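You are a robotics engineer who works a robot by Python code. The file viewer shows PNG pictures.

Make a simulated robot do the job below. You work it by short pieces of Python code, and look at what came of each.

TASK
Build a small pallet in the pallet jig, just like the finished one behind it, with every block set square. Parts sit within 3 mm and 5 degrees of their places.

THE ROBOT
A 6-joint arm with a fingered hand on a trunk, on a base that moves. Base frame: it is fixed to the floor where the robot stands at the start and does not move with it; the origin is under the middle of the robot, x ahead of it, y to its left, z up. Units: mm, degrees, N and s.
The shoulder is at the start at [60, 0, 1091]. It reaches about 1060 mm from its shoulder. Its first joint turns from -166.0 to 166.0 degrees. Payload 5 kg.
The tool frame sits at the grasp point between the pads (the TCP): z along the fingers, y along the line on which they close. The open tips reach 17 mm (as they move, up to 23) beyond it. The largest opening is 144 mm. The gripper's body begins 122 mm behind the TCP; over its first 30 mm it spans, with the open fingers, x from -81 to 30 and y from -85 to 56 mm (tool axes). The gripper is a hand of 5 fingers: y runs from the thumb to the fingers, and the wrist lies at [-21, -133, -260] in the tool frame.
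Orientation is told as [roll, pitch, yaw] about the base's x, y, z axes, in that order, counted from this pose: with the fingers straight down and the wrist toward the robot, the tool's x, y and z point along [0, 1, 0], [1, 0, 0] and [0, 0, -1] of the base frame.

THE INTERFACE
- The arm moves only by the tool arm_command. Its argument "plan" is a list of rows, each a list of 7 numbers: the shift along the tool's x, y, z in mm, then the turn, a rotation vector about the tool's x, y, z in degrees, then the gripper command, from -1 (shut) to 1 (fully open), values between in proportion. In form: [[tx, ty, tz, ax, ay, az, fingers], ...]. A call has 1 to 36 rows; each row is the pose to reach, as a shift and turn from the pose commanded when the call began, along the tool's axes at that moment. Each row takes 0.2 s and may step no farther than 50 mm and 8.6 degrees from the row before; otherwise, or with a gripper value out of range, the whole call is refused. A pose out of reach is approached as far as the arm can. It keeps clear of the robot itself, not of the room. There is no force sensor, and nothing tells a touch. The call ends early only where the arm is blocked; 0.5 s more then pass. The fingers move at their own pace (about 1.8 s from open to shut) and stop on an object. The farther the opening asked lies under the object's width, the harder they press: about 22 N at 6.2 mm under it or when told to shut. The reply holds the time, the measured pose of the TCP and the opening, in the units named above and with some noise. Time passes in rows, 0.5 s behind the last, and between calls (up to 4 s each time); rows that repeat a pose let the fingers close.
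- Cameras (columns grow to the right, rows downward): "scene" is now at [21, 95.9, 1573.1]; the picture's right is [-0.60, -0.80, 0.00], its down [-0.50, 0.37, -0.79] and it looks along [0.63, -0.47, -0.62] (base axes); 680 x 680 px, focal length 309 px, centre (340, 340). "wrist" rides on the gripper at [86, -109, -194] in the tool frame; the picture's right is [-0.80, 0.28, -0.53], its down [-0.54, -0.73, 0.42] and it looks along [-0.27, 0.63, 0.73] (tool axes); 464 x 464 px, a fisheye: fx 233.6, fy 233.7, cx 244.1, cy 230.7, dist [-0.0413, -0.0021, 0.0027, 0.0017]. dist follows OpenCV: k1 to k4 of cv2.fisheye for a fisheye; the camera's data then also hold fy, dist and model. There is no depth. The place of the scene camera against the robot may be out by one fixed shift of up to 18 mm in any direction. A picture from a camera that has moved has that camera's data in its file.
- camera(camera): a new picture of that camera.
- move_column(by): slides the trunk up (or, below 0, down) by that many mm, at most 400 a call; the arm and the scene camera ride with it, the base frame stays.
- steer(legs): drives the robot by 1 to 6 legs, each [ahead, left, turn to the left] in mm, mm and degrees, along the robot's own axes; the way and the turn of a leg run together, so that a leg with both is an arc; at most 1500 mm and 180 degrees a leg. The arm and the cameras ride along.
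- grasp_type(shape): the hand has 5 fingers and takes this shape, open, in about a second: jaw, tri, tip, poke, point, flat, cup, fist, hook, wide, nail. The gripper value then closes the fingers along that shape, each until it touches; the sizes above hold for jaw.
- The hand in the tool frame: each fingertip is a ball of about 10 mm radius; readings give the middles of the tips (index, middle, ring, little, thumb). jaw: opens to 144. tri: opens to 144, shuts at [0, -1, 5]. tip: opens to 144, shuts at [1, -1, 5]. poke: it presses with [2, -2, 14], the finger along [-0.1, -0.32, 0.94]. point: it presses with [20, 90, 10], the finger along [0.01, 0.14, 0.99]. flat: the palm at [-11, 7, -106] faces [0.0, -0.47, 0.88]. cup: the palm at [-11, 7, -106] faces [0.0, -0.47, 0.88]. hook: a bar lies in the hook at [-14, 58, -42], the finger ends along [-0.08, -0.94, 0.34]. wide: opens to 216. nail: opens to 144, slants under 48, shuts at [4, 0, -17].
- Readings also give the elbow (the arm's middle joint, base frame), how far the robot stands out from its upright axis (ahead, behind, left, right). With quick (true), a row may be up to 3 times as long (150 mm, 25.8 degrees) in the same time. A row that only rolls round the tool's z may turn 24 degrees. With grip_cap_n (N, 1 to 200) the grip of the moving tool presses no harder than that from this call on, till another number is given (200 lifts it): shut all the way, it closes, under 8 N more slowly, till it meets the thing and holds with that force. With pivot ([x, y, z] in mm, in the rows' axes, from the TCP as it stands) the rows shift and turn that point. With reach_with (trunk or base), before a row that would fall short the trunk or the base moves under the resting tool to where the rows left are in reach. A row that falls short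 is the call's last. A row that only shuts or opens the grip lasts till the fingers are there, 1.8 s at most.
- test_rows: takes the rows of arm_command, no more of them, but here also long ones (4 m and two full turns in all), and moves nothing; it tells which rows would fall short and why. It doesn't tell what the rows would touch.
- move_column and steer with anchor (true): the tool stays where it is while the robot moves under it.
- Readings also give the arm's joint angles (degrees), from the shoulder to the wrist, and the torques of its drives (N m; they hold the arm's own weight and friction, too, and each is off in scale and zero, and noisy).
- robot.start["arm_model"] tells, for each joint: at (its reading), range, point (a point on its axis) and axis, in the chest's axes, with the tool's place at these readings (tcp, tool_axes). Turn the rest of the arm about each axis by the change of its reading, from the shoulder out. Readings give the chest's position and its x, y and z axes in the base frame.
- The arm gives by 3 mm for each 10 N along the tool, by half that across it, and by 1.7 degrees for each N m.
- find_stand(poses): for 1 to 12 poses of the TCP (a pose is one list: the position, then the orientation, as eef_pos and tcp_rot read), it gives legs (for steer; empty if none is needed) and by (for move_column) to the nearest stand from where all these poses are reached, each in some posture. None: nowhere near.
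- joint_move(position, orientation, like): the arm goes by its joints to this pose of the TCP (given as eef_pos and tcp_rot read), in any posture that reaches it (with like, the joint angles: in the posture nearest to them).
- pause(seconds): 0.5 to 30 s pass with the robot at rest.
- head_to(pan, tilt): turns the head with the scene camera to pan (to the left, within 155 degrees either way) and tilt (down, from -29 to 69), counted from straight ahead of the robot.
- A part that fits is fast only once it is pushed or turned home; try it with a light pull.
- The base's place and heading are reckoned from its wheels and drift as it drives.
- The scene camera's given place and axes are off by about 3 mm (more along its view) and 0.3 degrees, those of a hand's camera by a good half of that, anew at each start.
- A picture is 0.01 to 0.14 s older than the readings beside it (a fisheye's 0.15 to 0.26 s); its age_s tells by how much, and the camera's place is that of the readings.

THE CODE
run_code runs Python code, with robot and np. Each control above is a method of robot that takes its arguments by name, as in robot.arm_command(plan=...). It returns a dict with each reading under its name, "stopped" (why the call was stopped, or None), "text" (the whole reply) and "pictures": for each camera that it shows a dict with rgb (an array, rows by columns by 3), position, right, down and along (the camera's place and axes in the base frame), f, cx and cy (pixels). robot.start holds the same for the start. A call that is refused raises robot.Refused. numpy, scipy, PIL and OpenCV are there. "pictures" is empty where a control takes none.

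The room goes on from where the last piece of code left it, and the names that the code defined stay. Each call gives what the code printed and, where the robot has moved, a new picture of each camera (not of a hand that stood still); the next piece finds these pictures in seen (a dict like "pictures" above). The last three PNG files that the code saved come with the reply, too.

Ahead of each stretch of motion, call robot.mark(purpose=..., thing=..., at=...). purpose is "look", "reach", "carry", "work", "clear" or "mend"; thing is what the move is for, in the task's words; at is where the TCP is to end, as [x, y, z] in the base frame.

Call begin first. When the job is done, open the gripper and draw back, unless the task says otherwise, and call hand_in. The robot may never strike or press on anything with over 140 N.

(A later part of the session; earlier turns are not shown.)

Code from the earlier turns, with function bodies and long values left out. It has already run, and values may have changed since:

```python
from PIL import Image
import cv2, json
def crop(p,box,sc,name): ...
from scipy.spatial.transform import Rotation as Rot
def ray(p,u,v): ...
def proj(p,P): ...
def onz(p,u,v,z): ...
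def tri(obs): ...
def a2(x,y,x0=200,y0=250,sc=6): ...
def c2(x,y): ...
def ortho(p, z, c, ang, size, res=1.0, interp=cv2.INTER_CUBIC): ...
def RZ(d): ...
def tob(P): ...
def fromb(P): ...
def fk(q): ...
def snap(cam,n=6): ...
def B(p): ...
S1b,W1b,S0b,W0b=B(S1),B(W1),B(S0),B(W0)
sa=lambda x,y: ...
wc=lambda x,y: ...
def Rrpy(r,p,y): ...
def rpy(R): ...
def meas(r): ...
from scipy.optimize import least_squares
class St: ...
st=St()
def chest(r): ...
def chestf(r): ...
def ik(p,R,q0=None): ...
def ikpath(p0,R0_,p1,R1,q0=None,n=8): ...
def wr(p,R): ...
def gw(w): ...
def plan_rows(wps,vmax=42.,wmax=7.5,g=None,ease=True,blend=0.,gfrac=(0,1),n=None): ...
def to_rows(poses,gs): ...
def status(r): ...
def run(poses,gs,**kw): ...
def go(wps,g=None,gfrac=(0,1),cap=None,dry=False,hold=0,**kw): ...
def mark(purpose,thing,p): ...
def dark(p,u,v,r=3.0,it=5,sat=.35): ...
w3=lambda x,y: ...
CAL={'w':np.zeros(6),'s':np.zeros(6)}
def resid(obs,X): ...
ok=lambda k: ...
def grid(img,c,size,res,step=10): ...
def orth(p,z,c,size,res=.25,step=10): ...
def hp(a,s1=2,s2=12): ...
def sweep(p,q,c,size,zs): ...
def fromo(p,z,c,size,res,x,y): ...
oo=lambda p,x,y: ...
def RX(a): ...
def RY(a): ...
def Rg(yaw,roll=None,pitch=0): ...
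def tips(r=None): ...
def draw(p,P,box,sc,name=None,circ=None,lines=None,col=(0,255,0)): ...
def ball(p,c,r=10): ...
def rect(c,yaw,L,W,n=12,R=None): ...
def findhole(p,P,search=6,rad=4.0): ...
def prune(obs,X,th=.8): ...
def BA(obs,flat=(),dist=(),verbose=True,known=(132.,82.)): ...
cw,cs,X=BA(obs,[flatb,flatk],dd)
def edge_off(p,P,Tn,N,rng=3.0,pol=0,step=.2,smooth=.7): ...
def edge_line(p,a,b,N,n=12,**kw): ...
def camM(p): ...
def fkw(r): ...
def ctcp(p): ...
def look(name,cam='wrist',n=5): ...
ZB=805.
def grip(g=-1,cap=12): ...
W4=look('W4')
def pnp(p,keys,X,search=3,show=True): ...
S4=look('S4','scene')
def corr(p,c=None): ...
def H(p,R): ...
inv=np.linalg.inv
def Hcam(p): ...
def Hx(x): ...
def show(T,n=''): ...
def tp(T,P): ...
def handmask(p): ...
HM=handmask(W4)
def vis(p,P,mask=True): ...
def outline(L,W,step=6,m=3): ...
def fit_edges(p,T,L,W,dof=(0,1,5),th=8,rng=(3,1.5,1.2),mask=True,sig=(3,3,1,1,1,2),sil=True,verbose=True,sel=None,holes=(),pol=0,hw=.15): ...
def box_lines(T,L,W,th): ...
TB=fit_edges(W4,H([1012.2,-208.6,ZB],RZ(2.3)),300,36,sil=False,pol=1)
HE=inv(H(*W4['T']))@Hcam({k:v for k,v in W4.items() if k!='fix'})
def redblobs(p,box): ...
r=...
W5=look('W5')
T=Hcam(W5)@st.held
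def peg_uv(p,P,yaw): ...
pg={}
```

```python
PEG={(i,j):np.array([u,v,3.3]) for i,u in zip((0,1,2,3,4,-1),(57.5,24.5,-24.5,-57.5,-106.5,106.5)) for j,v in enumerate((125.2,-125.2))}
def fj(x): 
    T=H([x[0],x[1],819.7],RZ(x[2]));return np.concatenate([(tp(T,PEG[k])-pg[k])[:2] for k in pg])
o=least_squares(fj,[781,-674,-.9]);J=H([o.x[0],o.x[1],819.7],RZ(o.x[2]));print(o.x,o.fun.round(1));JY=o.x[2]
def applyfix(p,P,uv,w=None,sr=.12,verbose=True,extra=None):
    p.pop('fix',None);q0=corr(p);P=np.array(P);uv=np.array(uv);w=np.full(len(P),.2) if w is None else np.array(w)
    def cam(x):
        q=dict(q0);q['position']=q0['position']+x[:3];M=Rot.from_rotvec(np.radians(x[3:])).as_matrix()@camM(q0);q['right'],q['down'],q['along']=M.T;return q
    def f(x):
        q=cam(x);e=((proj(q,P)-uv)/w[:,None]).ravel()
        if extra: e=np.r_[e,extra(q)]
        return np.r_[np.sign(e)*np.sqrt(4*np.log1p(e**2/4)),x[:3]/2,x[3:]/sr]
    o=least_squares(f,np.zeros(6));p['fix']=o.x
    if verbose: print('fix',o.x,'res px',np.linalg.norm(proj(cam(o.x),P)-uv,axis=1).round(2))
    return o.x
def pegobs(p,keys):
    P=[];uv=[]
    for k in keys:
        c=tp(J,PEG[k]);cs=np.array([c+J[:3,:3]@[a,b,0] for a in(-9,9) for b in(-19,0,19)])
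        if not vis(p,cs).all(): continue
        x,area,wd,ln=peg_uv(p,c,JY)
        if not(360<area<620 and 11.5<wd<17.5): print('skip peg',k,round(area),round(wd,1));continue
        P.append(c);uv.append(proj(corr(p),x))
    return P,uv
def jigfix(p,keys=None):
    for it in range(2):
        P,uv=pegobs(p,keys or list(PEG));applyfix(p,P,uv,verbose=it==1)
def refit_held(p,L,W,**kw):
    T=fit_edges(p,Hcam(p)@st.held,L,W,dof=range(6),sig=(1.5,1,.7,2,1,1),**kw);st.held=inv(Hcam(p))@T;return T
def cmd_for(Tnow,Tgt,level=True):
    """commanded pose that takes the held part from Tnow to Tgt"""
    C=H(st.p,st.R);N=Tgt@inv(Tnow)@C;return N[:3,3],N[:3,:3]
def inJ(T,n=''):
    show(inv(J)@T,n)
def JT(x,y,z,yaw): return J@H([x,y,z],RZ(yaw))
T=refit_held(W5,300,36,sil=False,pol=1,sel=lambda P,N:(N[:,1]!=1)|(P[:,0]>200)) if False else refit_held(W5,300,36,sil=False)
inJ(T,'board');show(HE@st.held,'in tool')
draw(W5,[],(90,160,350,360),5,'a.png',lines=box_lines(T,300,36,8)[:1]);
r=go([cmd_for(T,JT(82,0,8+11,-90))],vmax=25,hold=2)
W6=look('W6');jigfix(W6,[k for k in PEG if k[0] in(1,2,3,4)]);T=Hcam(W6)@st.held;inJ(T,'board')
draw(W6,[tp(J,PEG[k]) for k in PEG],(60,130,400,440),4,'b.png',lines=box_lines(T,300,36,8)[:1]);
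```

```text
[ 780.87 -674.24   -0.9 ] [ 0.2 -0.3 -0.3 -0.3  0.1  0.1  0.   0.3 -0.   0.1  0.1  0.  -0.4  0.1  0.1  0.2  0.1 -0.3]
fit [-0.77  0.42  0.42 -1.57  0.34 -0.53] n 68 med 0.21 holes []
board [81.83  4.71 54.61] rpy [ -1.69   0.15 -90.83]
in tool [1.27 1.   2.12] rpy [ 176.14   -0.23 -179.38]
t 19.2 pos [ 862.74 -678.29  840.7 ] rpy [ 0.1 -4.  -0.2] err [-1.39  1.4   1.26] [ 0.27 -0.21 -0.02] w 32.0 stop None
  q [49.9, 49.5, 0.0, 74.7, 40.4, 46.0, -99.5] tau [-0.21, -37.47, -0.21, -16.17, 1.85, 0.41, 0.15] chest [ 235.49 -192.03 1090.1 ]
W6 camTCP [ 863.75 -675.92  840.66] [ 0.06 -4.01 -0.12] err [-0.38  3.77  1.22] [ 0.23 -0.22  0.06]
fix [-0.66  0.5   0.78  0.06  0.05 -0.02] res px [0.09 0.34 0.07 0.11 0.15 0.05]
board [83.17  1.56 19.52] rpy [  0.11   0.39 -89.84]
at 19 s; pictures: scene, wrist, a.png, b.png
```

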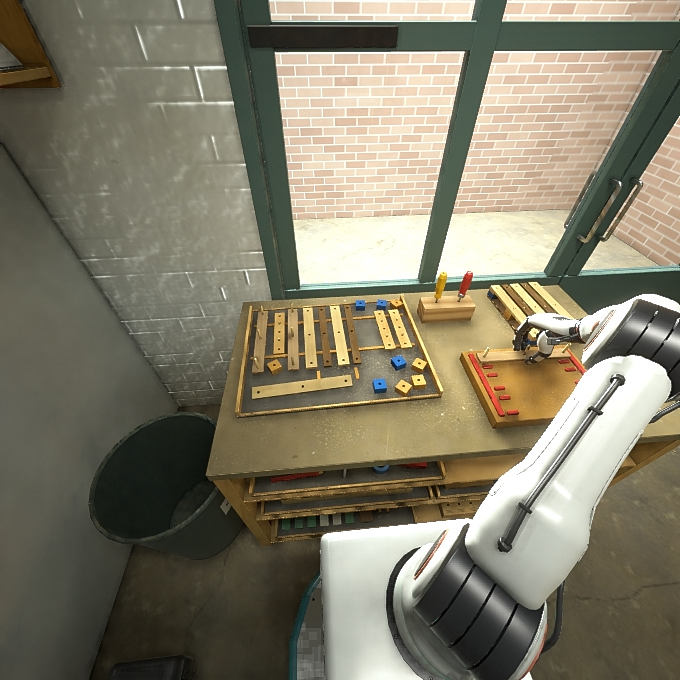

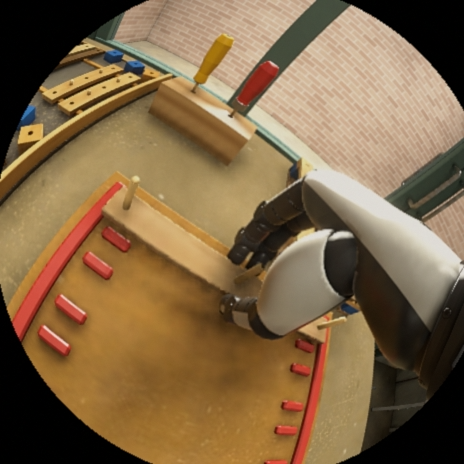

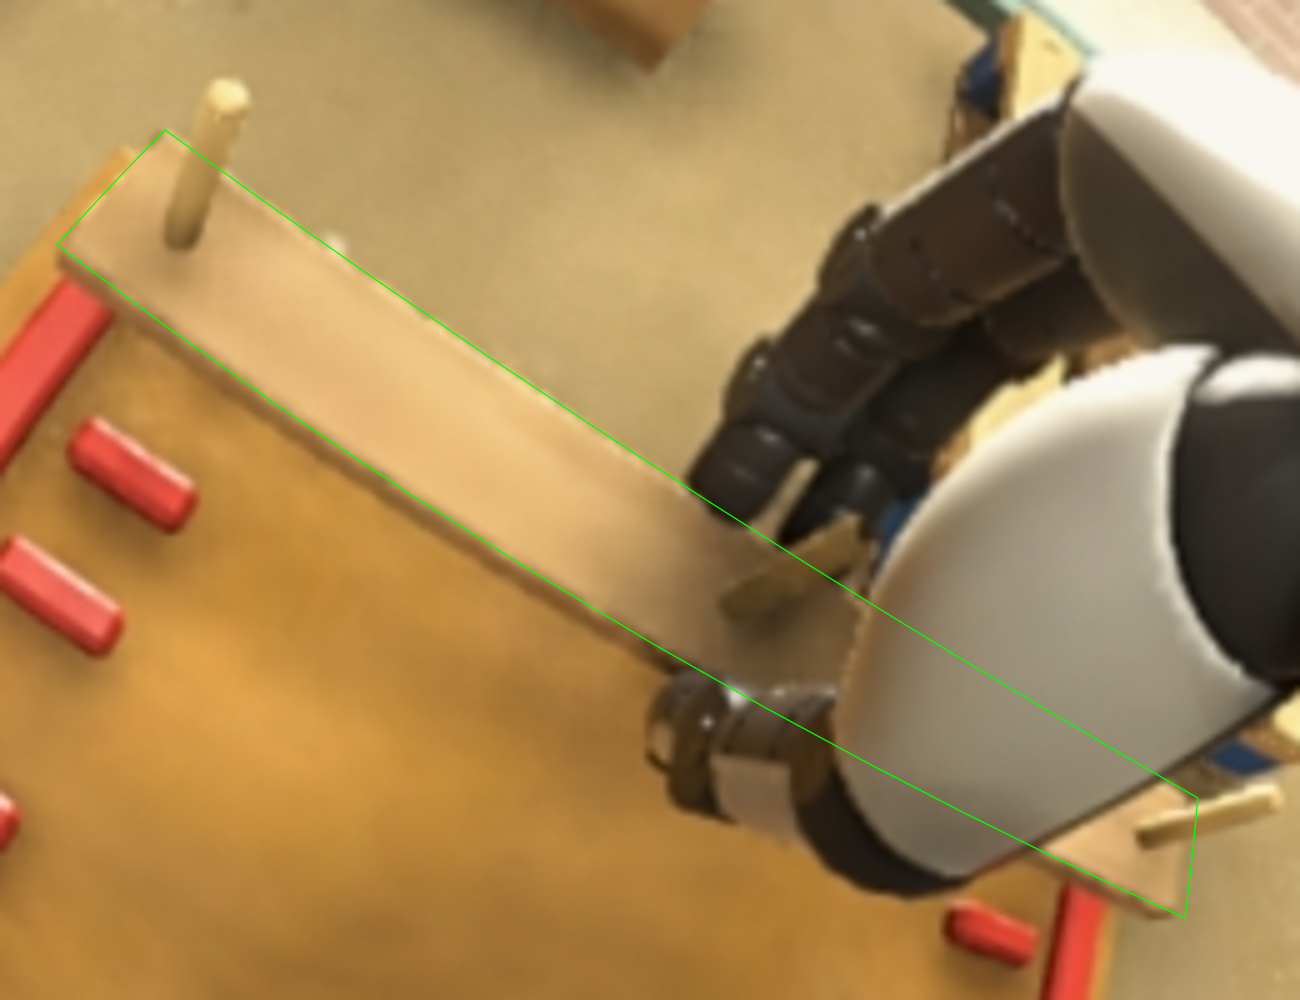

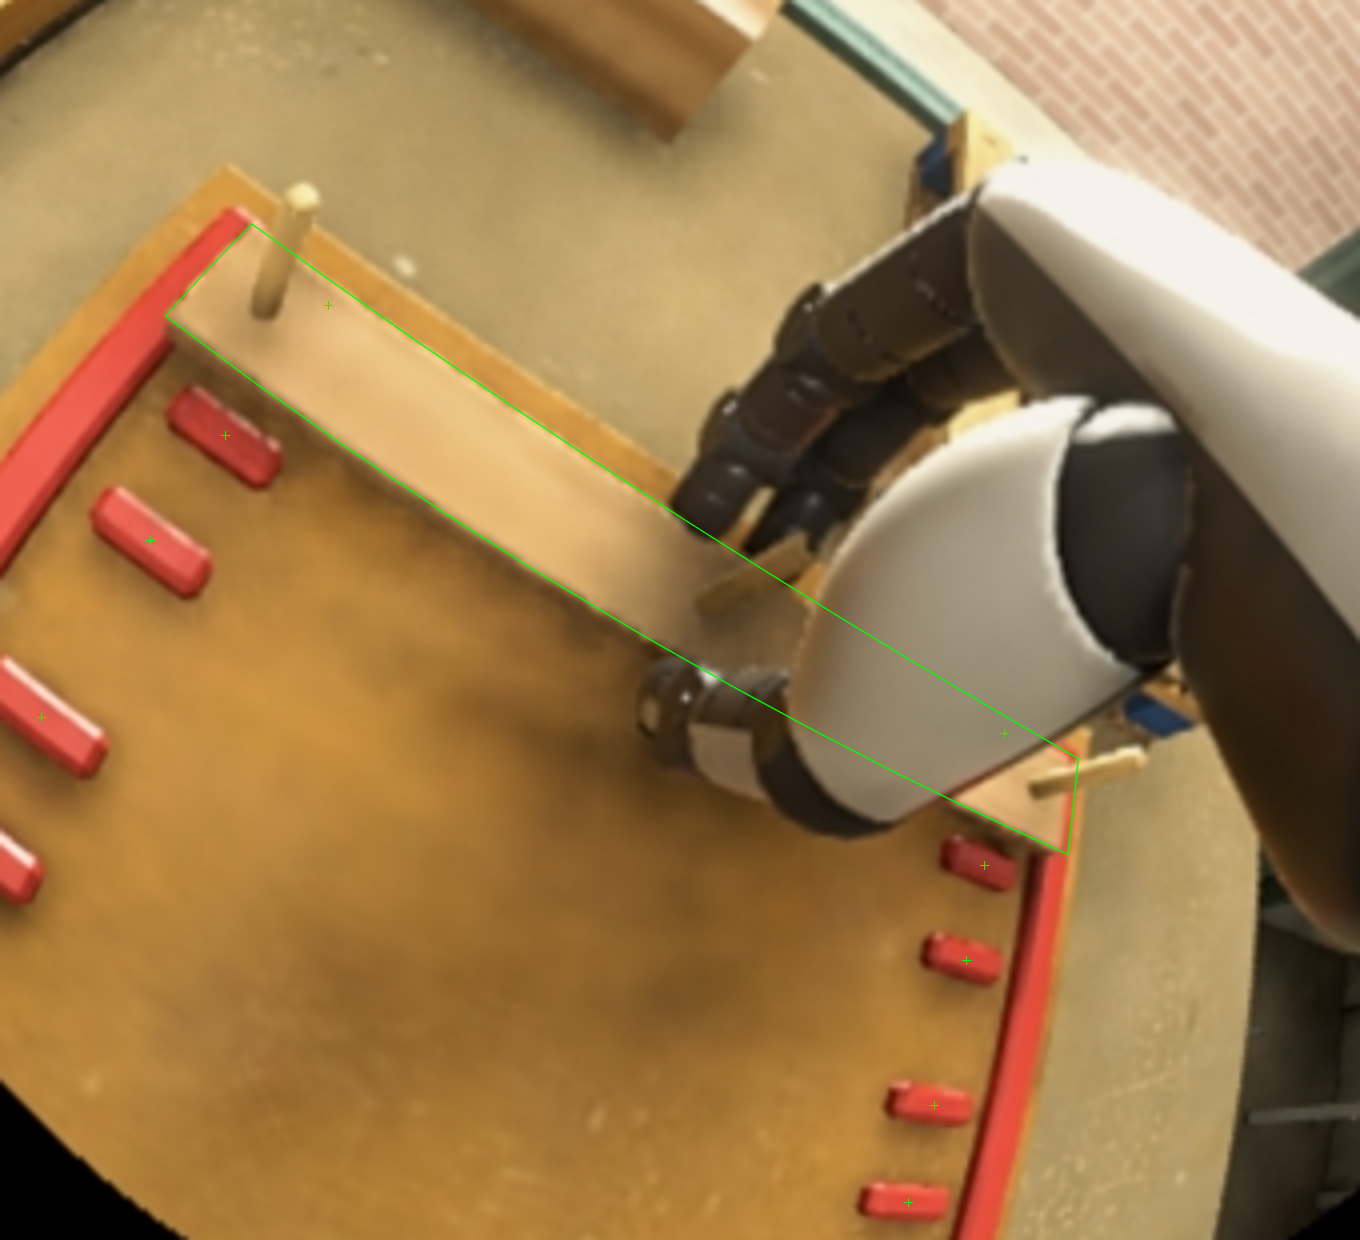

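```python
def dowel_obs(p,base,ax,h=40,r=3.3,zs=None,rng=1.5,mask=True):
    """silhouette points of a dowel: list of (height, side, uv, normal in picture)"""
    q=corr(p);zs=np.arange(5,h-3,3.) if zs is None else np.array(zs,float);C=base+zs[:,None]*ax
    d=C-q['position'];N=np.cross(d,ax);N/=np.linalg.norm(N,axis=1)[:,None];out=[]
    for sg in(1,-1):
        P=C+sg*r*N;k=vis(p,P,mask);Tn=np.tile(ax,(len(P),1))
        o,m=edge_off(p,P,Tn,sg*N,rng,smooth=.5)
        for i in np.where(k&(m>3))[0]: out.append((zs[i],sg,proj(q,P[i]+o[i]*sg*N[i]),o[i]))
    return out
def dowel_res(q,base,ax,ob,r):
    z=np.array([o[0] for o in ob]);sg=np.array([o[1] for o in ob]);uv=np.array([o[2] for o in ob])
    C=base+z[:,None]*ax;N=np.cross(C-q['position'],ax);N/=np.linalg.norm(N,axis=1)[:,None];P=C+(sg*r)[:,None]*N
    t=proj(q,P+ax)-proj(q,P-ax);n=np.c_[-t[:,1],t[:,0]];n/=np.linalg.norm(n,axis=1)[:,None]
    return ((proj(q,P)-uv)*n).sum(1)
def dowel_lines(p,base,ax,h=40,r=3.3):
    q=corr(p);N=np.cross(base-q['position'],ax);N/=np.linalg.norm(N);M=np.cross(ax,N);t=np.linspace(0,2*np.pi,24)[:,None];c=np.cos(t)*N+np.sin(t)*M
    return [np.array([base+s*r*N,base+s*r*N+ax*h]) for s in(1,-1)]+[base+r*c,base+ax*h+r*c]
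def zoom(p,P,half=22,sc=12,lines=None,pts=()):
    u,v=np.round(proj(corr(p),np.array(P))).astype(int);return draw(p,list(pts),(u-half,v-half,u+half,v+half),sc,lines=lines)
def board_view(p,T,name=None):
    ims=[]
    for x in(-132,0,132):
        b=tp(T,[x,0,0]);ims.append(zoom(p,b+T[:3,2]*15,26,9,lines=dowel_lines(p,b,T[:3,2])+box_lines(T,300,36,8)[:1]))
    return np.hstack(ims)
Image.fromarray(np.vstack([board_view(W4,TB),board_view(W6,T)])).save('a.png')
for p,TT in((W4,TB),(W6,T)):
    for x in(-132,132):
        ob=dowel_obs(p,tp(TT,[x,0,0]),TT[:3,2]);print(x,[np.round([o[3] for o in ob if o[1]==s],1) for s in(1,-1)])
```

```text
-132 [array([0.5, 0.5, 0.5, 0.6, 0.5, 0.6, 0.6, 0.5, 0.5, 0.6, 0.6]), array([-1.4, -1.4, -1.4, -1.4, -1.4, -1.4, -1.4, -1.4, -1.4, -1.4, -1.4])]
132 [array([0.3, 0.2, 0.1, 1. , 0.7, 0.8, 1. , 1.1, 1.1, 1. , 1.1]), array([0.7, 0.7, 0.8, 0.6, 0.7, 0.5, 0.5, 0.9, 1. ])]
-132 [array([0.5, 0.5, 0.5, 0.4, 0.7, 0.6, 0.4, 0.6, 0.5, 1. , 1. ]), array([ 0.8,  0.7,  0.6,  0.6,  0.6, -0. , -0.4, -0.2,  1.2,  0.4,  0.7])]
132 [array([-0.1, -0.1,  0.2,  0.2, -0.1,  0.4,  0.4,  0.7,  0.6, -0.8, -1. ]), array([-1.1, -1.1, -1.1,  1.1,  1.1,  1. ,  1.1,  1.2])]
at 19 s; pictures: a.png
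```

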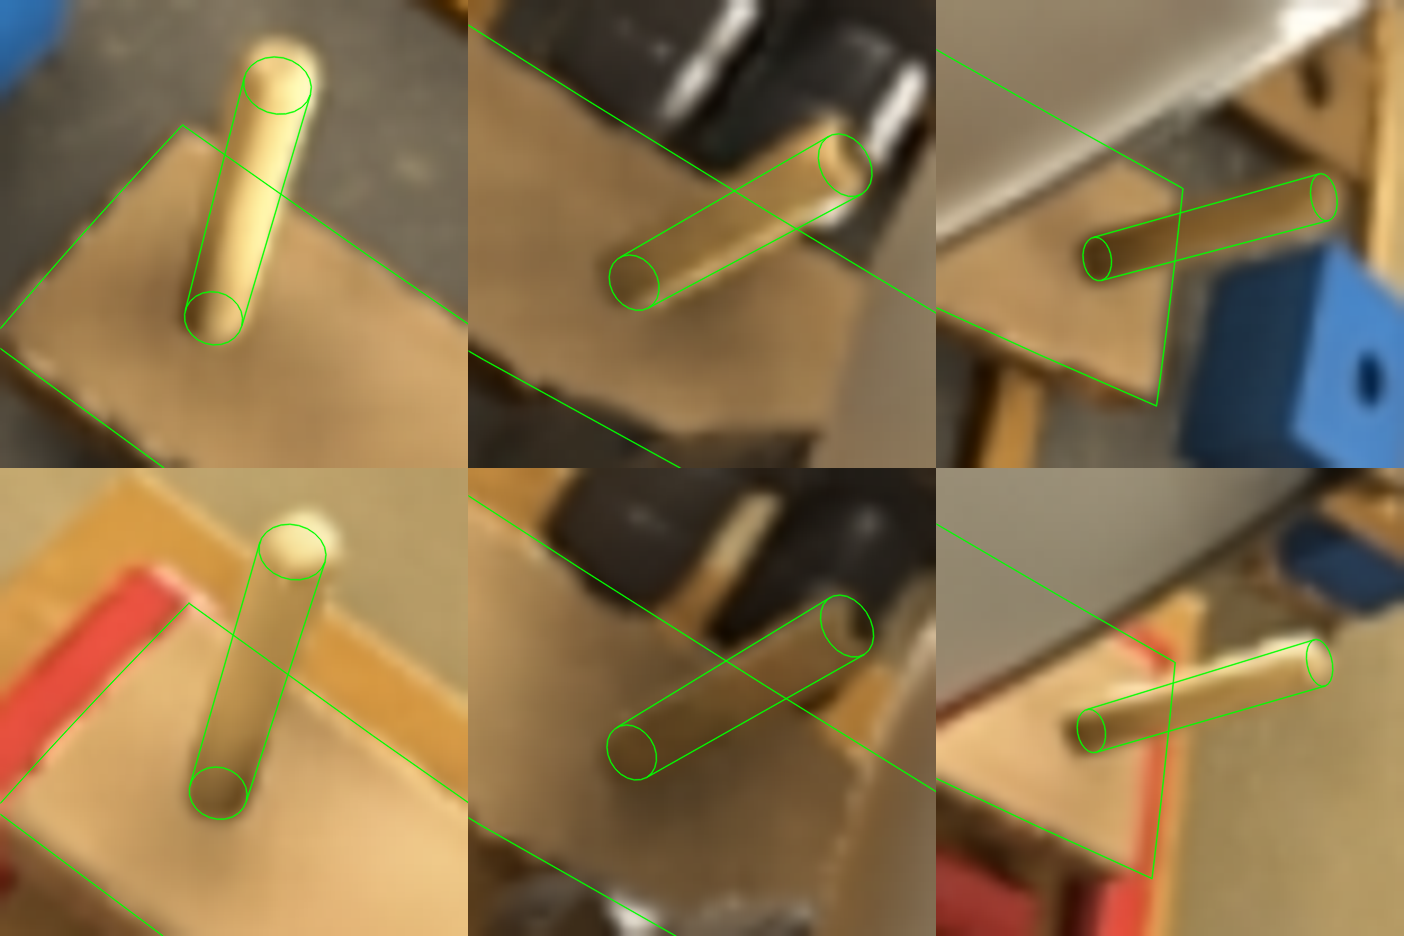

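```python
r=go([cmd_for(T,JT(82,0,18,-90)),cmd_for(T,JT(82,0,10,-90))],vmax=4,ease=False,hold=1)
print(r['fingertips'])
W7=look('W7');jigfix(W7,[k for k in PEG if k[0] in(1,2,3,4)]);T=Hcam(W7)@st.held;inJ(T,'board(no slip)')
T=refit_held(W7,300,36,sil=False);inJ(T,'board')
def tipsJ(p): 
    Tt=Hcam(p)@inv(HE);return tp(inv(J)@Tt,np.array(p['r']['fingertips'])[[0,1,4]])
print(tipsJ(W7))
Image.fromarray(board_view(W7,T)).save('a.png')
```

```text
t 20.2 pos [ 861.76 -681.62  837.5 ] rpy [-0.5 -3.5 -0.4] err [-1.16 -0.39  7.54] [ 0.06  0.18 -0.1 ] w 30.8 stop None
  q [50.0, 50.0, 0.0, 74.3, 39.9, 45.5, -98.9] tau [-0.47, -28.98, -0.39, -12.13, 0.76, -0.2, -0.21] chest [ 235.78 -190.9  1090.9 ]
[[12.7, 24.5, 6.0], [-13.0, 25.5, 4.5], [-36.1, -6.4, -92.9], [-52.5, -8.9, -99.8], [0.4, -26.8, 4.1]]
W7 camTCP [ 861.9  -679.52  836.1 ] [-0.36 -3.55 -0.33] err [-1.03  1.71  6.15] [ 0.21  0.13 -0.02]
fix [-0.47  1.04  0.95  0.06  0.02  0.09] res px [0.09 0.17 0.02 0.11 0.13 0.04]
board(no slip) [81.8  -1.33 15.19] rpy [ -0.33  -0.03 -89.97]
fit [ 1.13  0.27 -0.93 -1.73  0.49  0.66] n 68 med 0.09 holes []
board [82.07 -2.46 14.26] rpy [ -2.05   0.48 -89.32]
[[105.36  10.35  12.7 ]
 [106.56 -15.33  14.4 ]
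 [ 54.19  -2.53  11.51]]
at 20 s; pictures: scene, wrist, a.png
```

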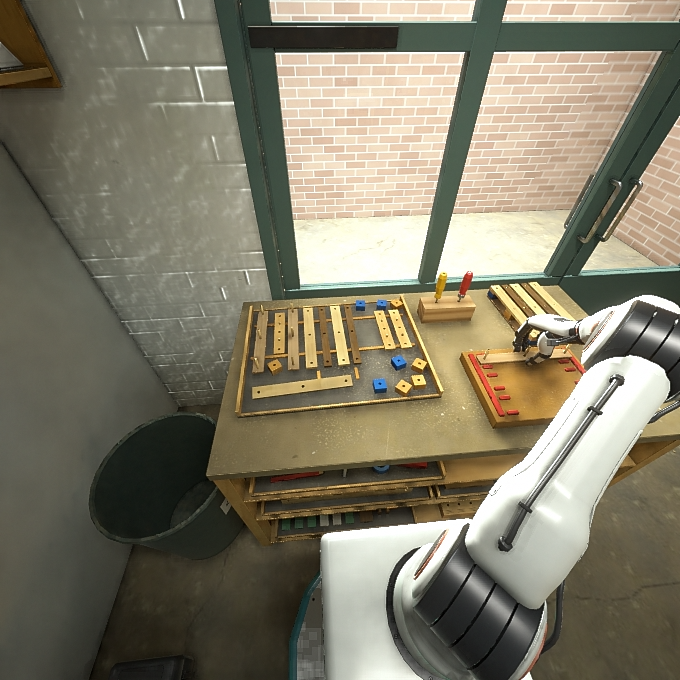

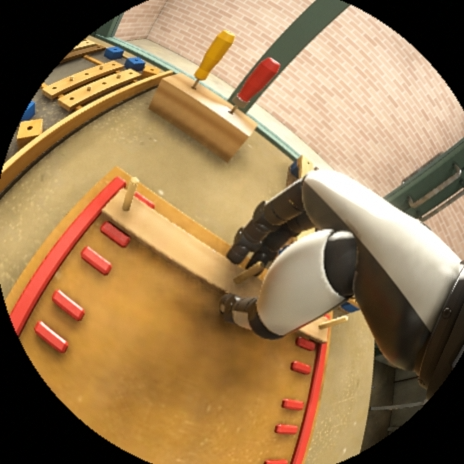

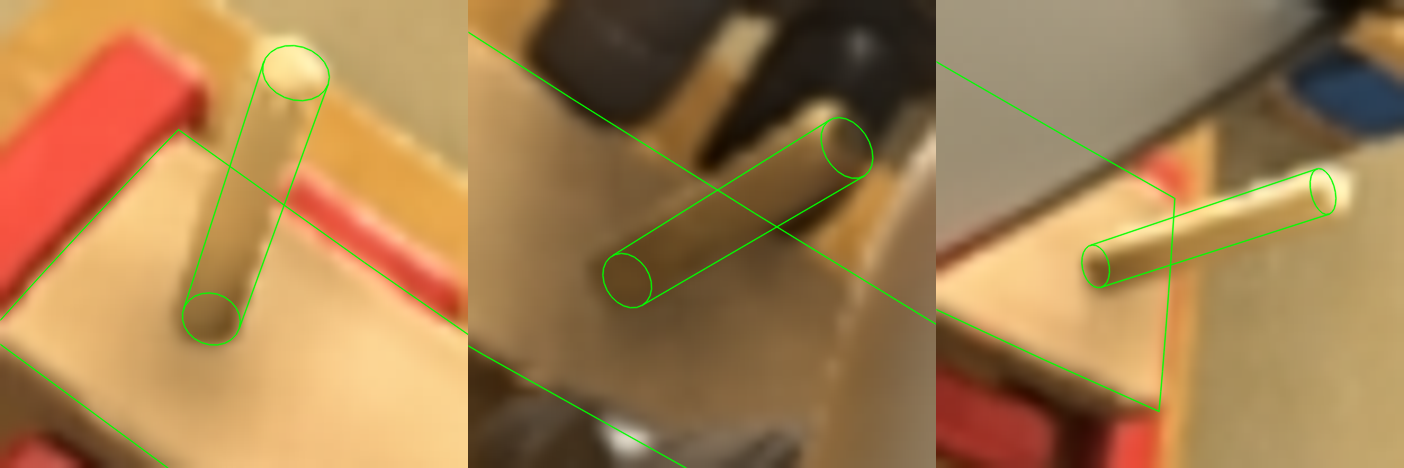

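```python
r=go([(st.p+[0,.5,4.5],st.R)],vmax=5,ease=False,hold=1)
W8=look('W8');jigfix(W8,[k for k in PEG if k[0] in(1,2,3,4)])
held7=st.held.copy()
T=refit_held(W8,300,36,sil=False);inJ(T,'board');print(tipsJ(W8),r['fingertips'])
Image.fromarray(board_view(W8,T)).save('a.png')
```

```text
t 20.9 pos [ 861.87 -679.91  837.8 ] rpy [-0.4 -3.7 -0.3] err [-1.05  0.81  3.34] [ 0.16 -0.02  0.01] w 30.4 stop None
  q [50.0, 49.7, 0.0, 74.7, 40.2, 45.5, -99.3] tau [1.22, -35.45, -0.56, -14.28, 1.26, 0.22, 0.02] chest [ 236.52 -191.62 1090.4 ]
W8 camTCP [ 861.15 -679.31  837.62] [-0.32 -3.77 -0.31] err [-1.77  1.41  3.16] [ 0.24 -0.09 -0.  ]
fix [0.18 1.36 0.33 0.05 0.05 0.05] res px [0.09 0.54 0.07 0.04 0.13 0.13]
fit [ 0.23  0.01 -0.03 -0.23 -0.19  0.38] n 67 med 0.14 holes []
board [81.8  -2.26 15.05] rpy [ -2.1    0.32 -88.97]
[[105.1   10.77  13.6 ]
 [106.27 -14.91  15.29]
 [ 53.91  -2.08  12.24]] [[12.7, 24.5, 6.0], [-13.0, 25.5, 4.5], [-36.1, -6.4, -92.9], [-52.5, -8.9, -99.8], [0.4, -26.8, 4.1]]
at 21 s; pictures: scene, wrist, a.png
```

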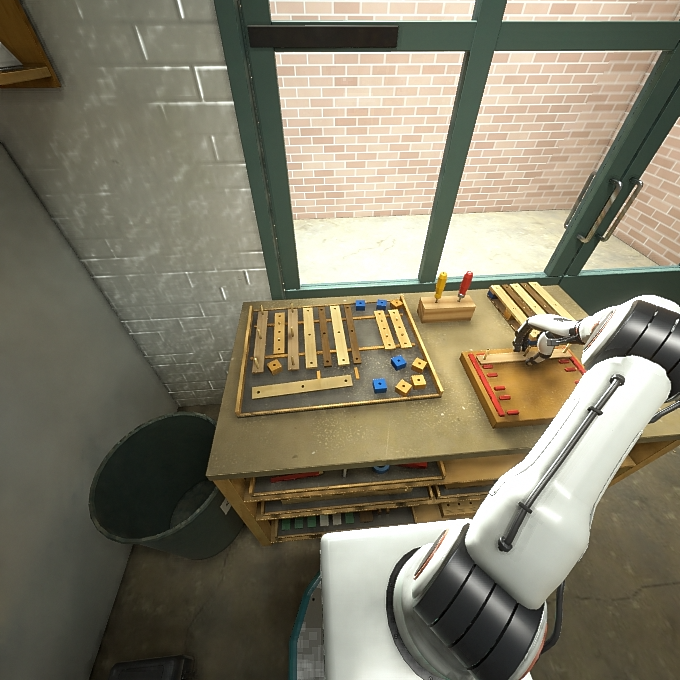

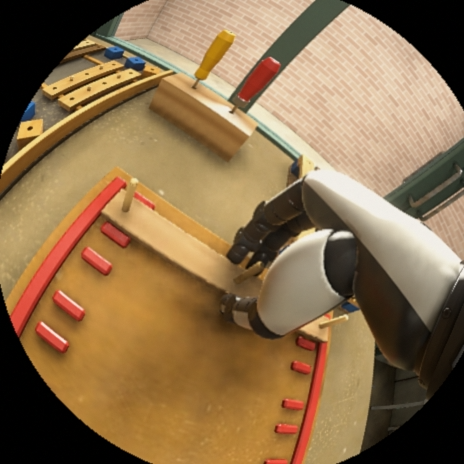

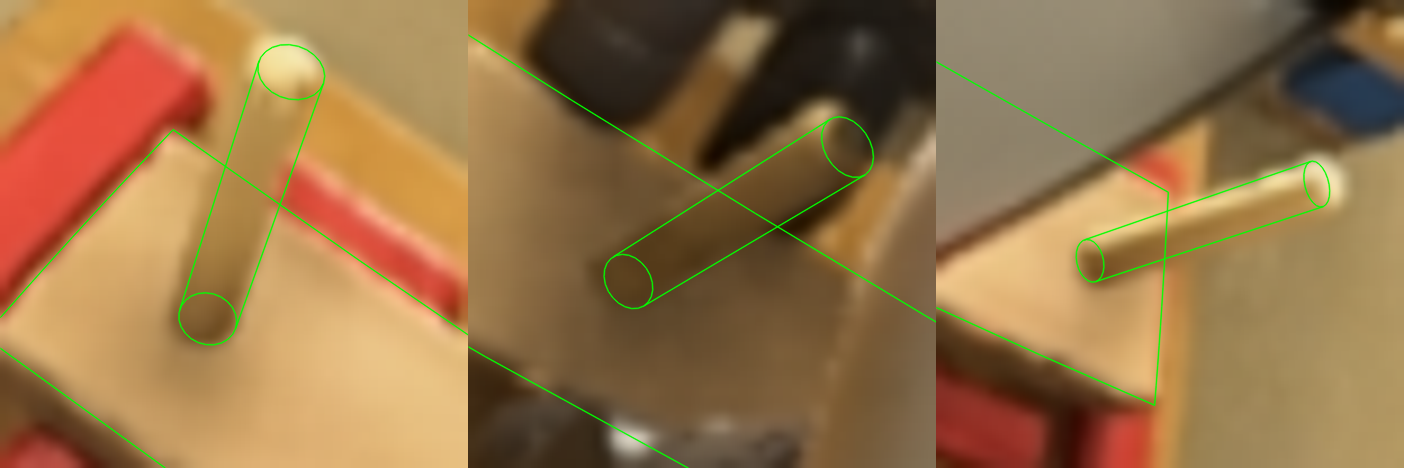

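```python
def cmp(ps,boxes,sc=6,name='a.png'):
    rows=[]
    for b in boxes:
        row=[]
        for p in ps:
            im=np.array(Image.fromarray(p['rgb']).crop(b).resize(((b[2]-b[0])*sc,(b[3]-b[1])*sc),Image.BICUBIC))
            im[::10*sc,::3]=(0,255,0);im[::3,::10*sc]=(0,255,0);row.append(im)
        rows.append(np.hstack(row))
    Image.fromarray(np.vstack(rows)).save(name)
cmp([W4,W6,W7,W8],[(95,170,155,240),(215,240,275,330),(290,305,350,355)])
S8=look('S8','scene')
T6=Hcam(W8)@inv(Hcam(W4))@TB
draw(S8,[],(465,330,595,385),10,'b.png',lines=box_lines(T,300,36,8)[:1]+[tp(T,[[x,0,0],[x,0,41]]) for x in(-132,0,132)]);
```

```text
at 21 s; pictures: a.png, b.png
```

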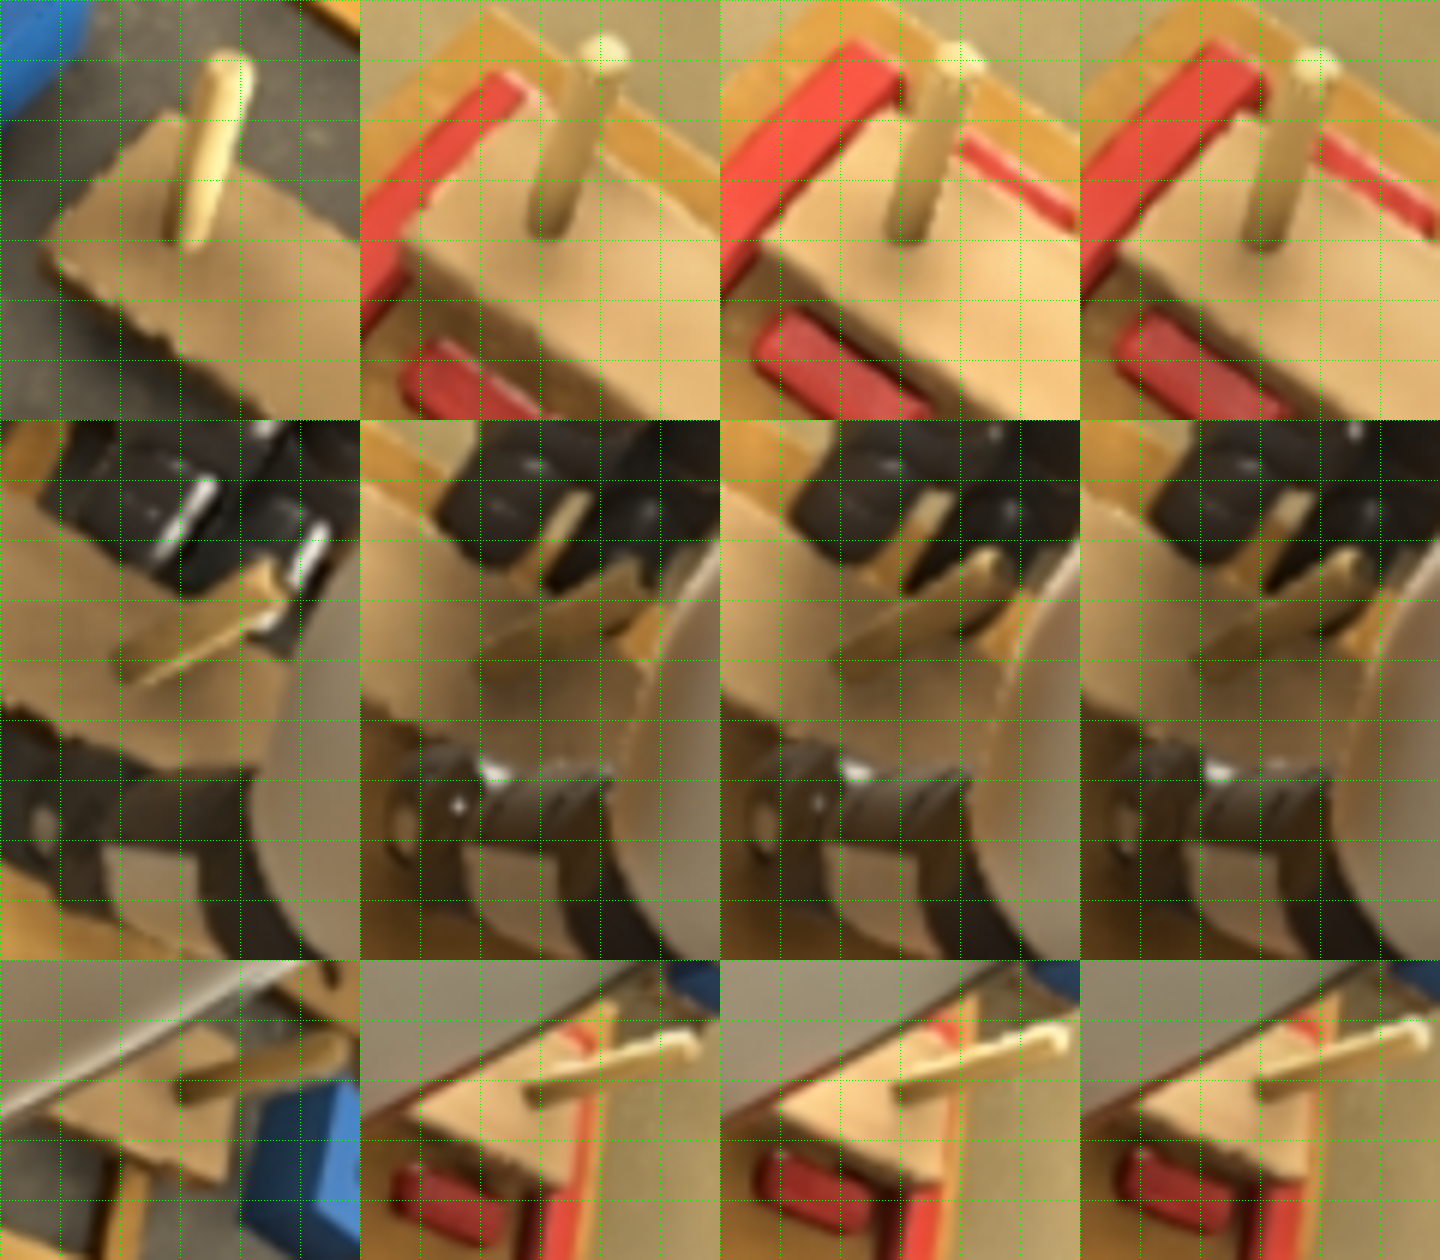

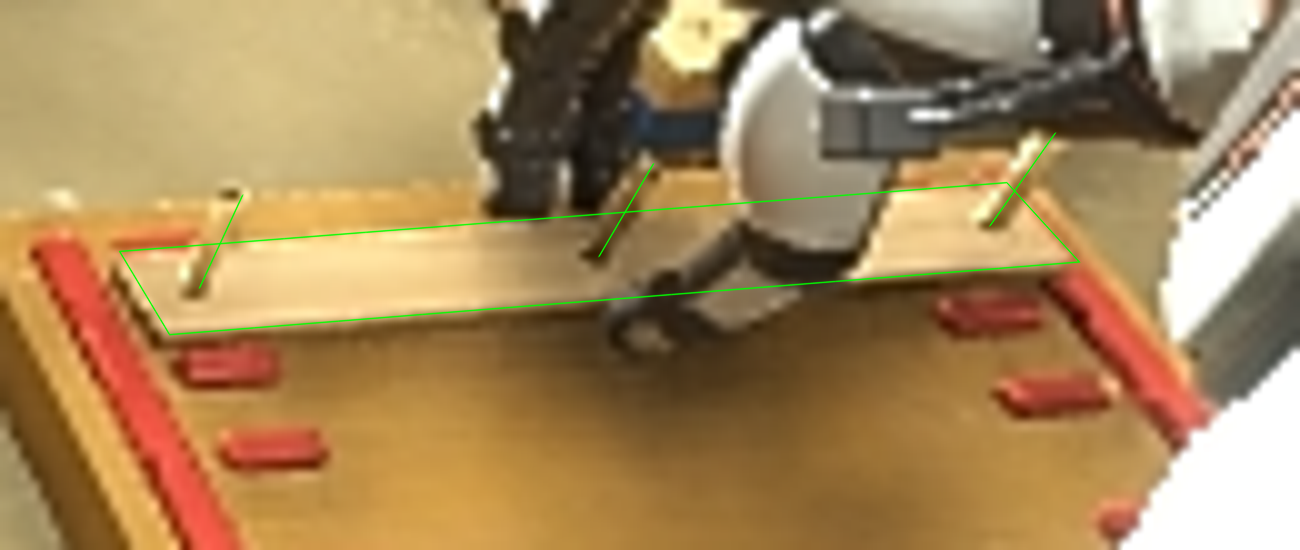

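```python
Rn=RZ(-.85)@st.R
r=go([(st.p+[0,0,2.5],st.R),(st.p+[0,1.8,2.5],Rn),(st.p+[0,1.8,0.5],Rn)],vmax=2.5,ease=False,hold=1)
W9=look('W9');jigfix(W9,[k for k in PEG if k[0] in(1,2,3,4)])
T=refit_held(W9,300,36,sil=False);inJ(T,'board');print(tipsJ(W9),r['fingertips'])
Image.fromarray(board_view(W9,T)).save('a.png')
```

```text
t 21.8 pos [ 860.93 -678.53  837.  ] rpy [-0.2 -3.5 -1.3] err [-1.99  0.4   2.04] [ 0.36  0.17 -0.13] w 29.7 stop None
  q [49.7, 49.2, 0.0, 75.6, 40.6, 44.5, -98.3] tau [0.18, -35.9, -0.29, -15.43, 1.5, 0.27, 0.16] chest [ 236.33 -191.68 1090.5 ]
W9 camTCP [ 862.29 -676.62  836.83] [-0.18 -3.5  -1.2 ] err [-0.63  2.31  1.88] [ 0.38  0.17 -0.03]
fix [-1.08  1.13  0.88  0.06  0.05  0.13] res px [0.09 0.45 0.04 0.11 0.18 0.05]
fit [-0.02 -0.44 -0.2   1.05 -0.4   0.46] n 67 med 0.13 holes []
board [81.33  0.4  14.65] rpy [ -1.31   0.09 -89.29]
[[105.24  13.09  13.3 ]
 [106.07 -12.61  14.91]
 [ 54.46  -0.15  12.48]] [[12.7, 24.5, 6.0], [-13.0, 25.5, 4.5], [-36.1, -6.4, -92.9], [-52.5, -8.9, -99.8], [-0.7, -26.2, 3.8]]
at 22 s; pictures: scene, wrist, a.png
```

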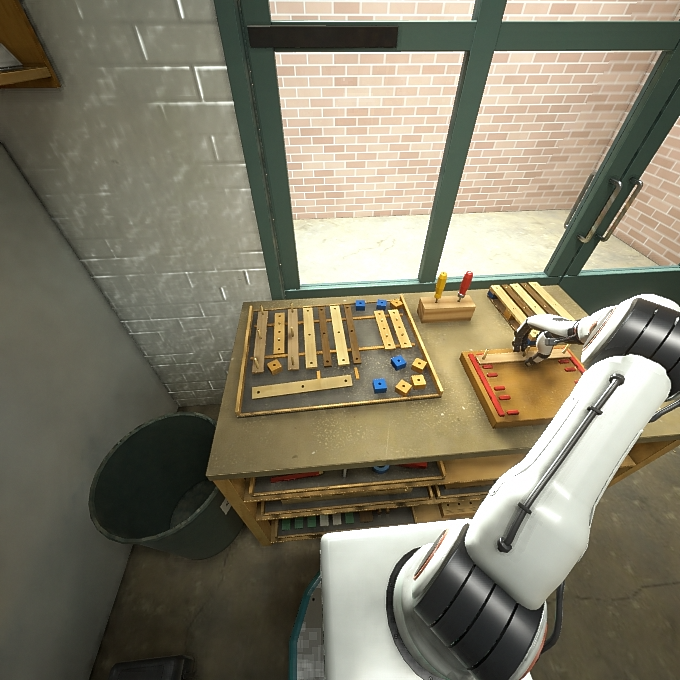

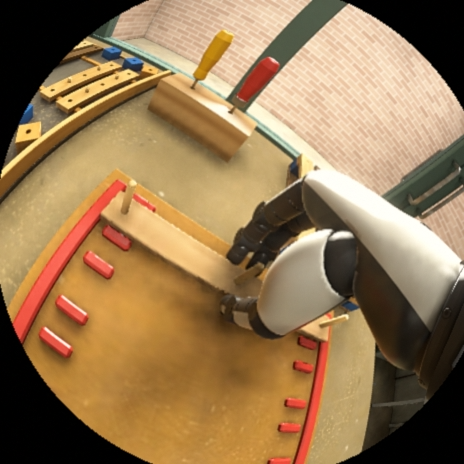

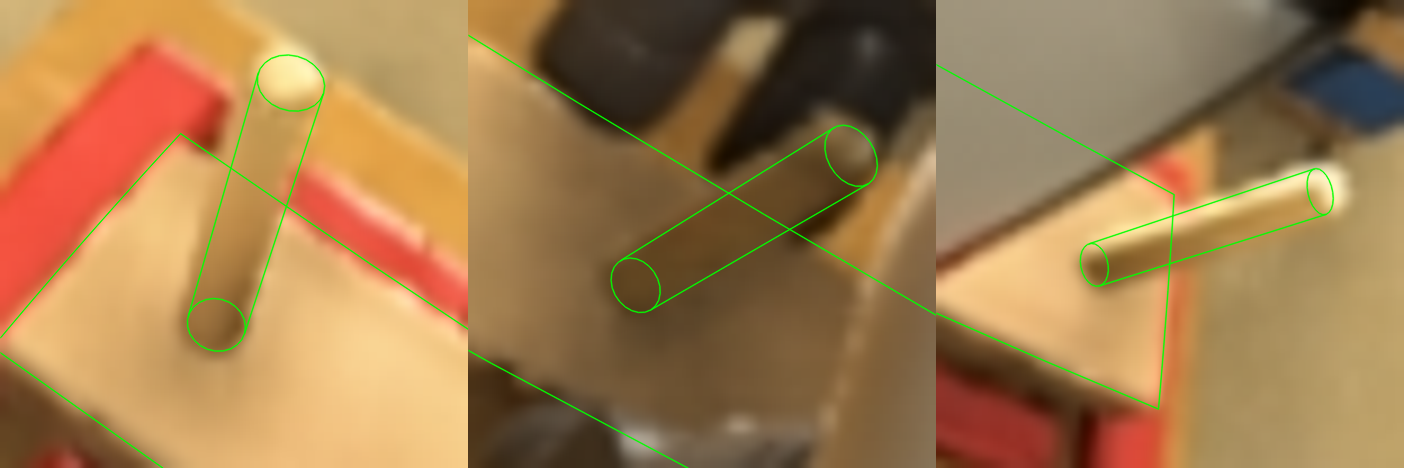

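```python
Rn=RZ(-.5)@st.R;pn=st.p+[.7,-.2,0]
run([(pn,Rn)]*2,[-1,-1])
mark('clear','bottom board',pn+[0,0,60])
r=run([(pn,Rn),(pn+[0,0,1],Rn),(pn+[0,0,10],Rn),(pn+[0,0,30],Rn),(pn+[0,0,55],Rn),(pn+[0,0,65],Rn),(pn+[0,0,65],Rn)],[gw(44)]*7)
W10=look('W10');jigfix(W10,[k for k in PEG if k[0] in(1,2,3,4)])
T=fit_edges(W10,JT(82,0,8,-90),300,36,dof=range(6),sig=(1.5,1.5,2,2,1,1),sil=False);inJ(T,'board')
draw(W10,[],(60,190,380,420),4,'b.png',lines=box_lines(JT(82,0,8,-90),300,36,8)[:1]);
Image.fromarray(board_view(W10,JT(82,0,8,-90))).save('a.png')
```

```text
t 22.6 pos [ 861.95 -678.43  838.2 ] rpy [-0.5 -3.3 -1.8] err [-1.68  0.7   3.24] [ 0.07  0.38 -0.15] w 29.8 stop None
  q [49.5, 49.1, 0.0, 75.8, 40.6, 43.7, -97.6] tau [-1.03, -34.99, -0.25, -15.53, 1.7, 0.3, 0.08] chest [ 236.2  -191.61 1090.5 ]
t 25.0 pos [ 861.95 -677.07  900.  ] rpy [-0.6 -3.6 -1.7] err [-1.67  2.06  0.04] [-0.04  0.08 -0.06] w 42.9 stop None
  q [49.4, 43.7, 0.0, 75.5, 34.5, 47.8, -92.3] tau [0.4, -36.15, -0.16, -16.91, 1.68, 0.21, 0.12] chest [ 236.42 -191.65 1090.4 ]
W10 camTCP [ 862.18 -674.68  900.29] [-0.54 -3.6  -1.65] err [-1.44  4.45  0.33] [ 0.02  0.08 -0.  ]
skip peg (4, 0) 860 22.5
fix [ 0.65  0.6  -2.97  0.08  0.03 -0.02] res px [0.09 0.33 0.16 0.01 0.15 0.1  0.04]
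fit [-0.56  1.65  0.38 -0.43  0.77  0.1 ] n 70 med 0.15 holes []
board [83.65  0.56  8.38] rpy [ -0.43   0.77 -89.91]
at 25 s; pictures: scene, wrist, b.png, a.png
```

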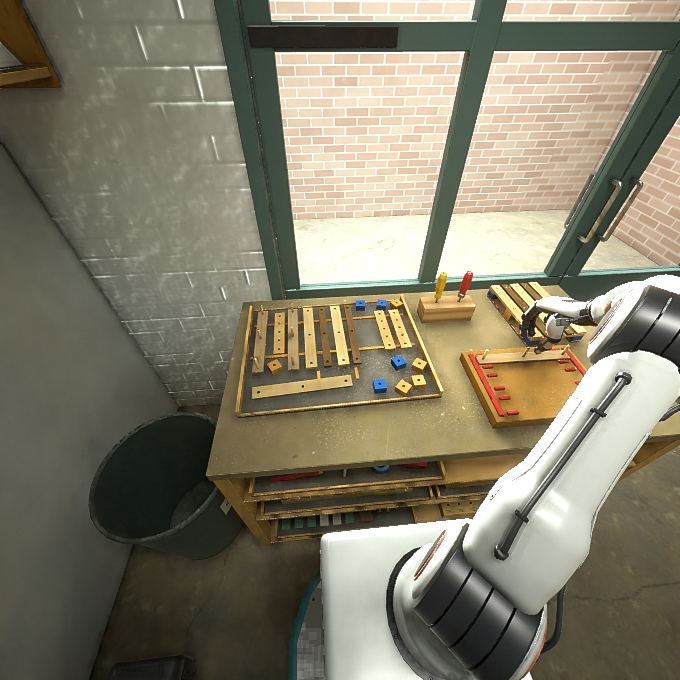

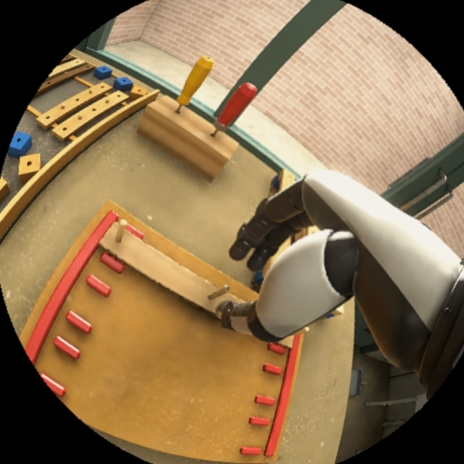

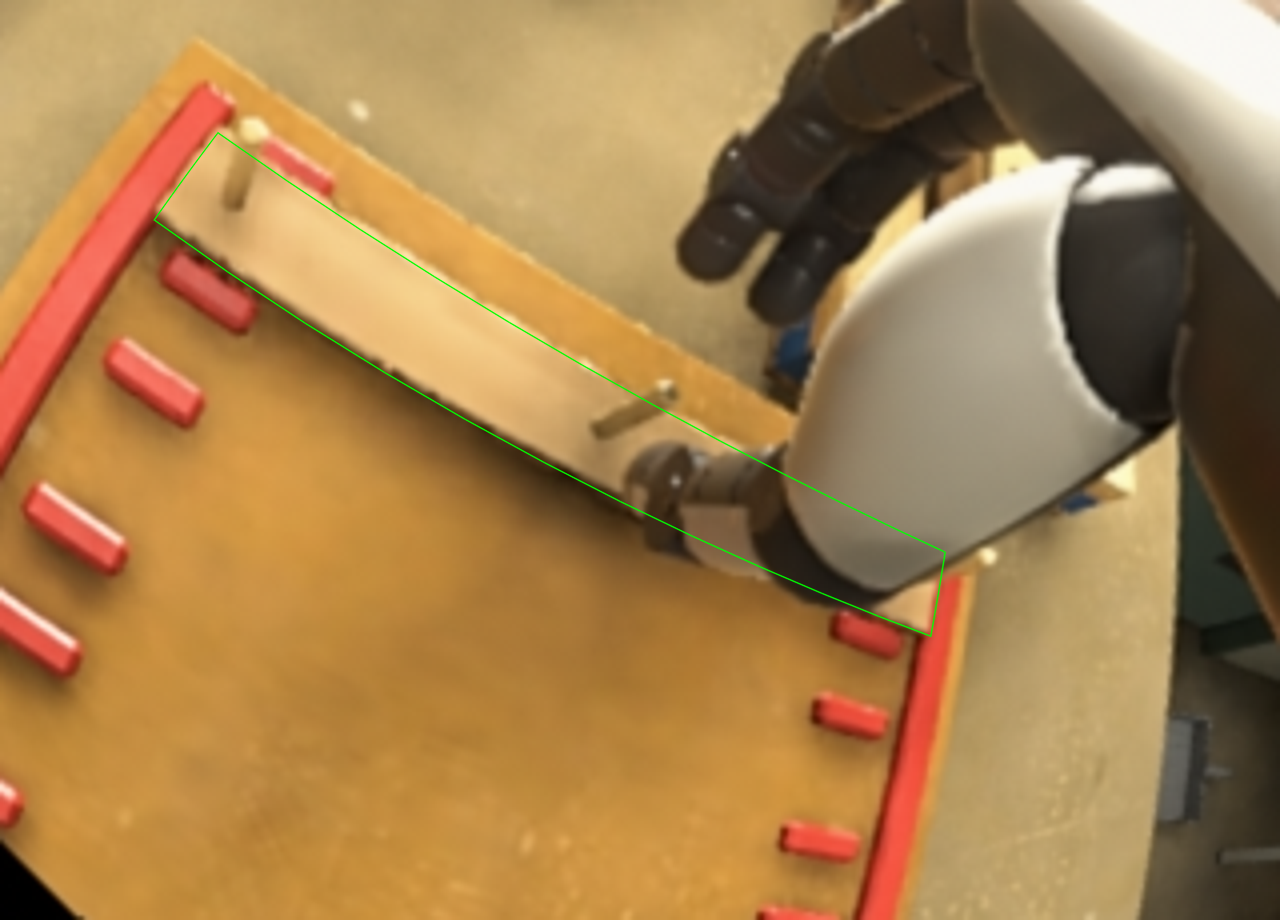

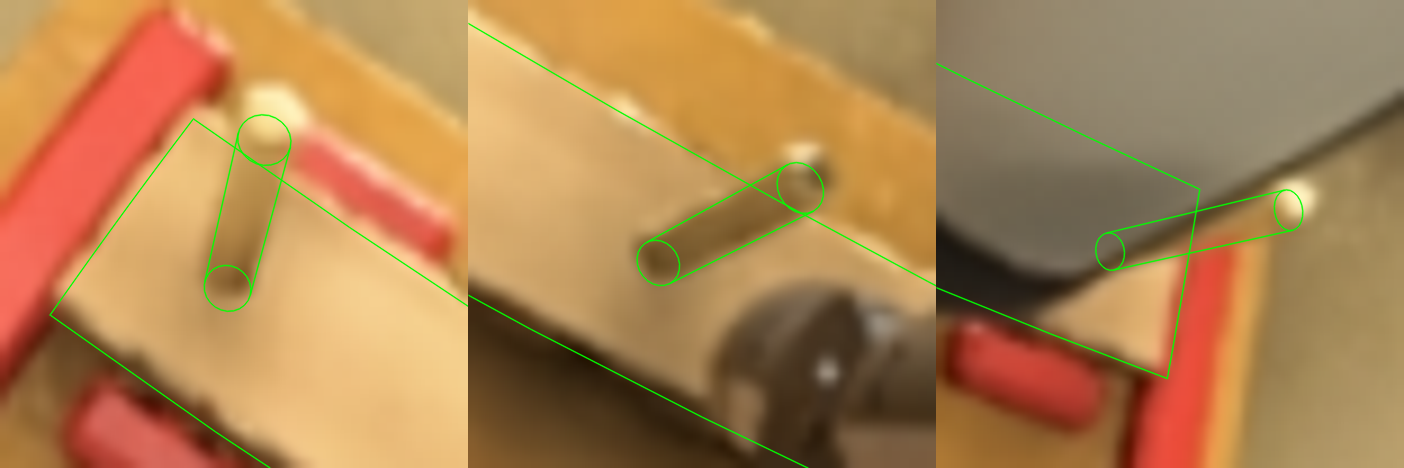

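```python
S10=look('S10','scene')
def orthJ(p,z,c,size,res=.15,lines=None):
    C=tp(J,[c[0],c[1],z]);im=ortho(corr(p),C[2],C[:2],JY,size,res);im=grid(im,c,size,res);h,w=im.shape[:2]
    for L in lines or []:
        uv=proj(corr(p),np.array(L));Q=tp(inv(J),np.array([onz(corr(p),*x,C[2]) for x in uv]))
        cv2.polylines(im,[np.round(np.c_[w/2-(Q[:,1]-c[1])/res,h/2-(Q[:,0]-c[0])/res]*16).astype(np.int32)],False,(0,255,0),1,cv2.LINE_AA,4)
    return im
Image.fromarray(np.vstack([np.hstack([orthJ(p,8,(82,125),(100,90)),orthJ(p,8,(82,-125),(100,90))]) for p in(W10,S10)])).save('a.png')
draw(S10,[],(465,330,595,385),10,'b.png',lines=[tp(JT(82,0,8,-90),[[x,0,0],[x,0,41]]) for x in(-132,0,132)]);
cmp([S4,S8,S10],[(465,335,515,380),(545,335,595,380)],9,'c.png')
```

```text
at 25 s; pictures: a.png, b.png, c.png
```

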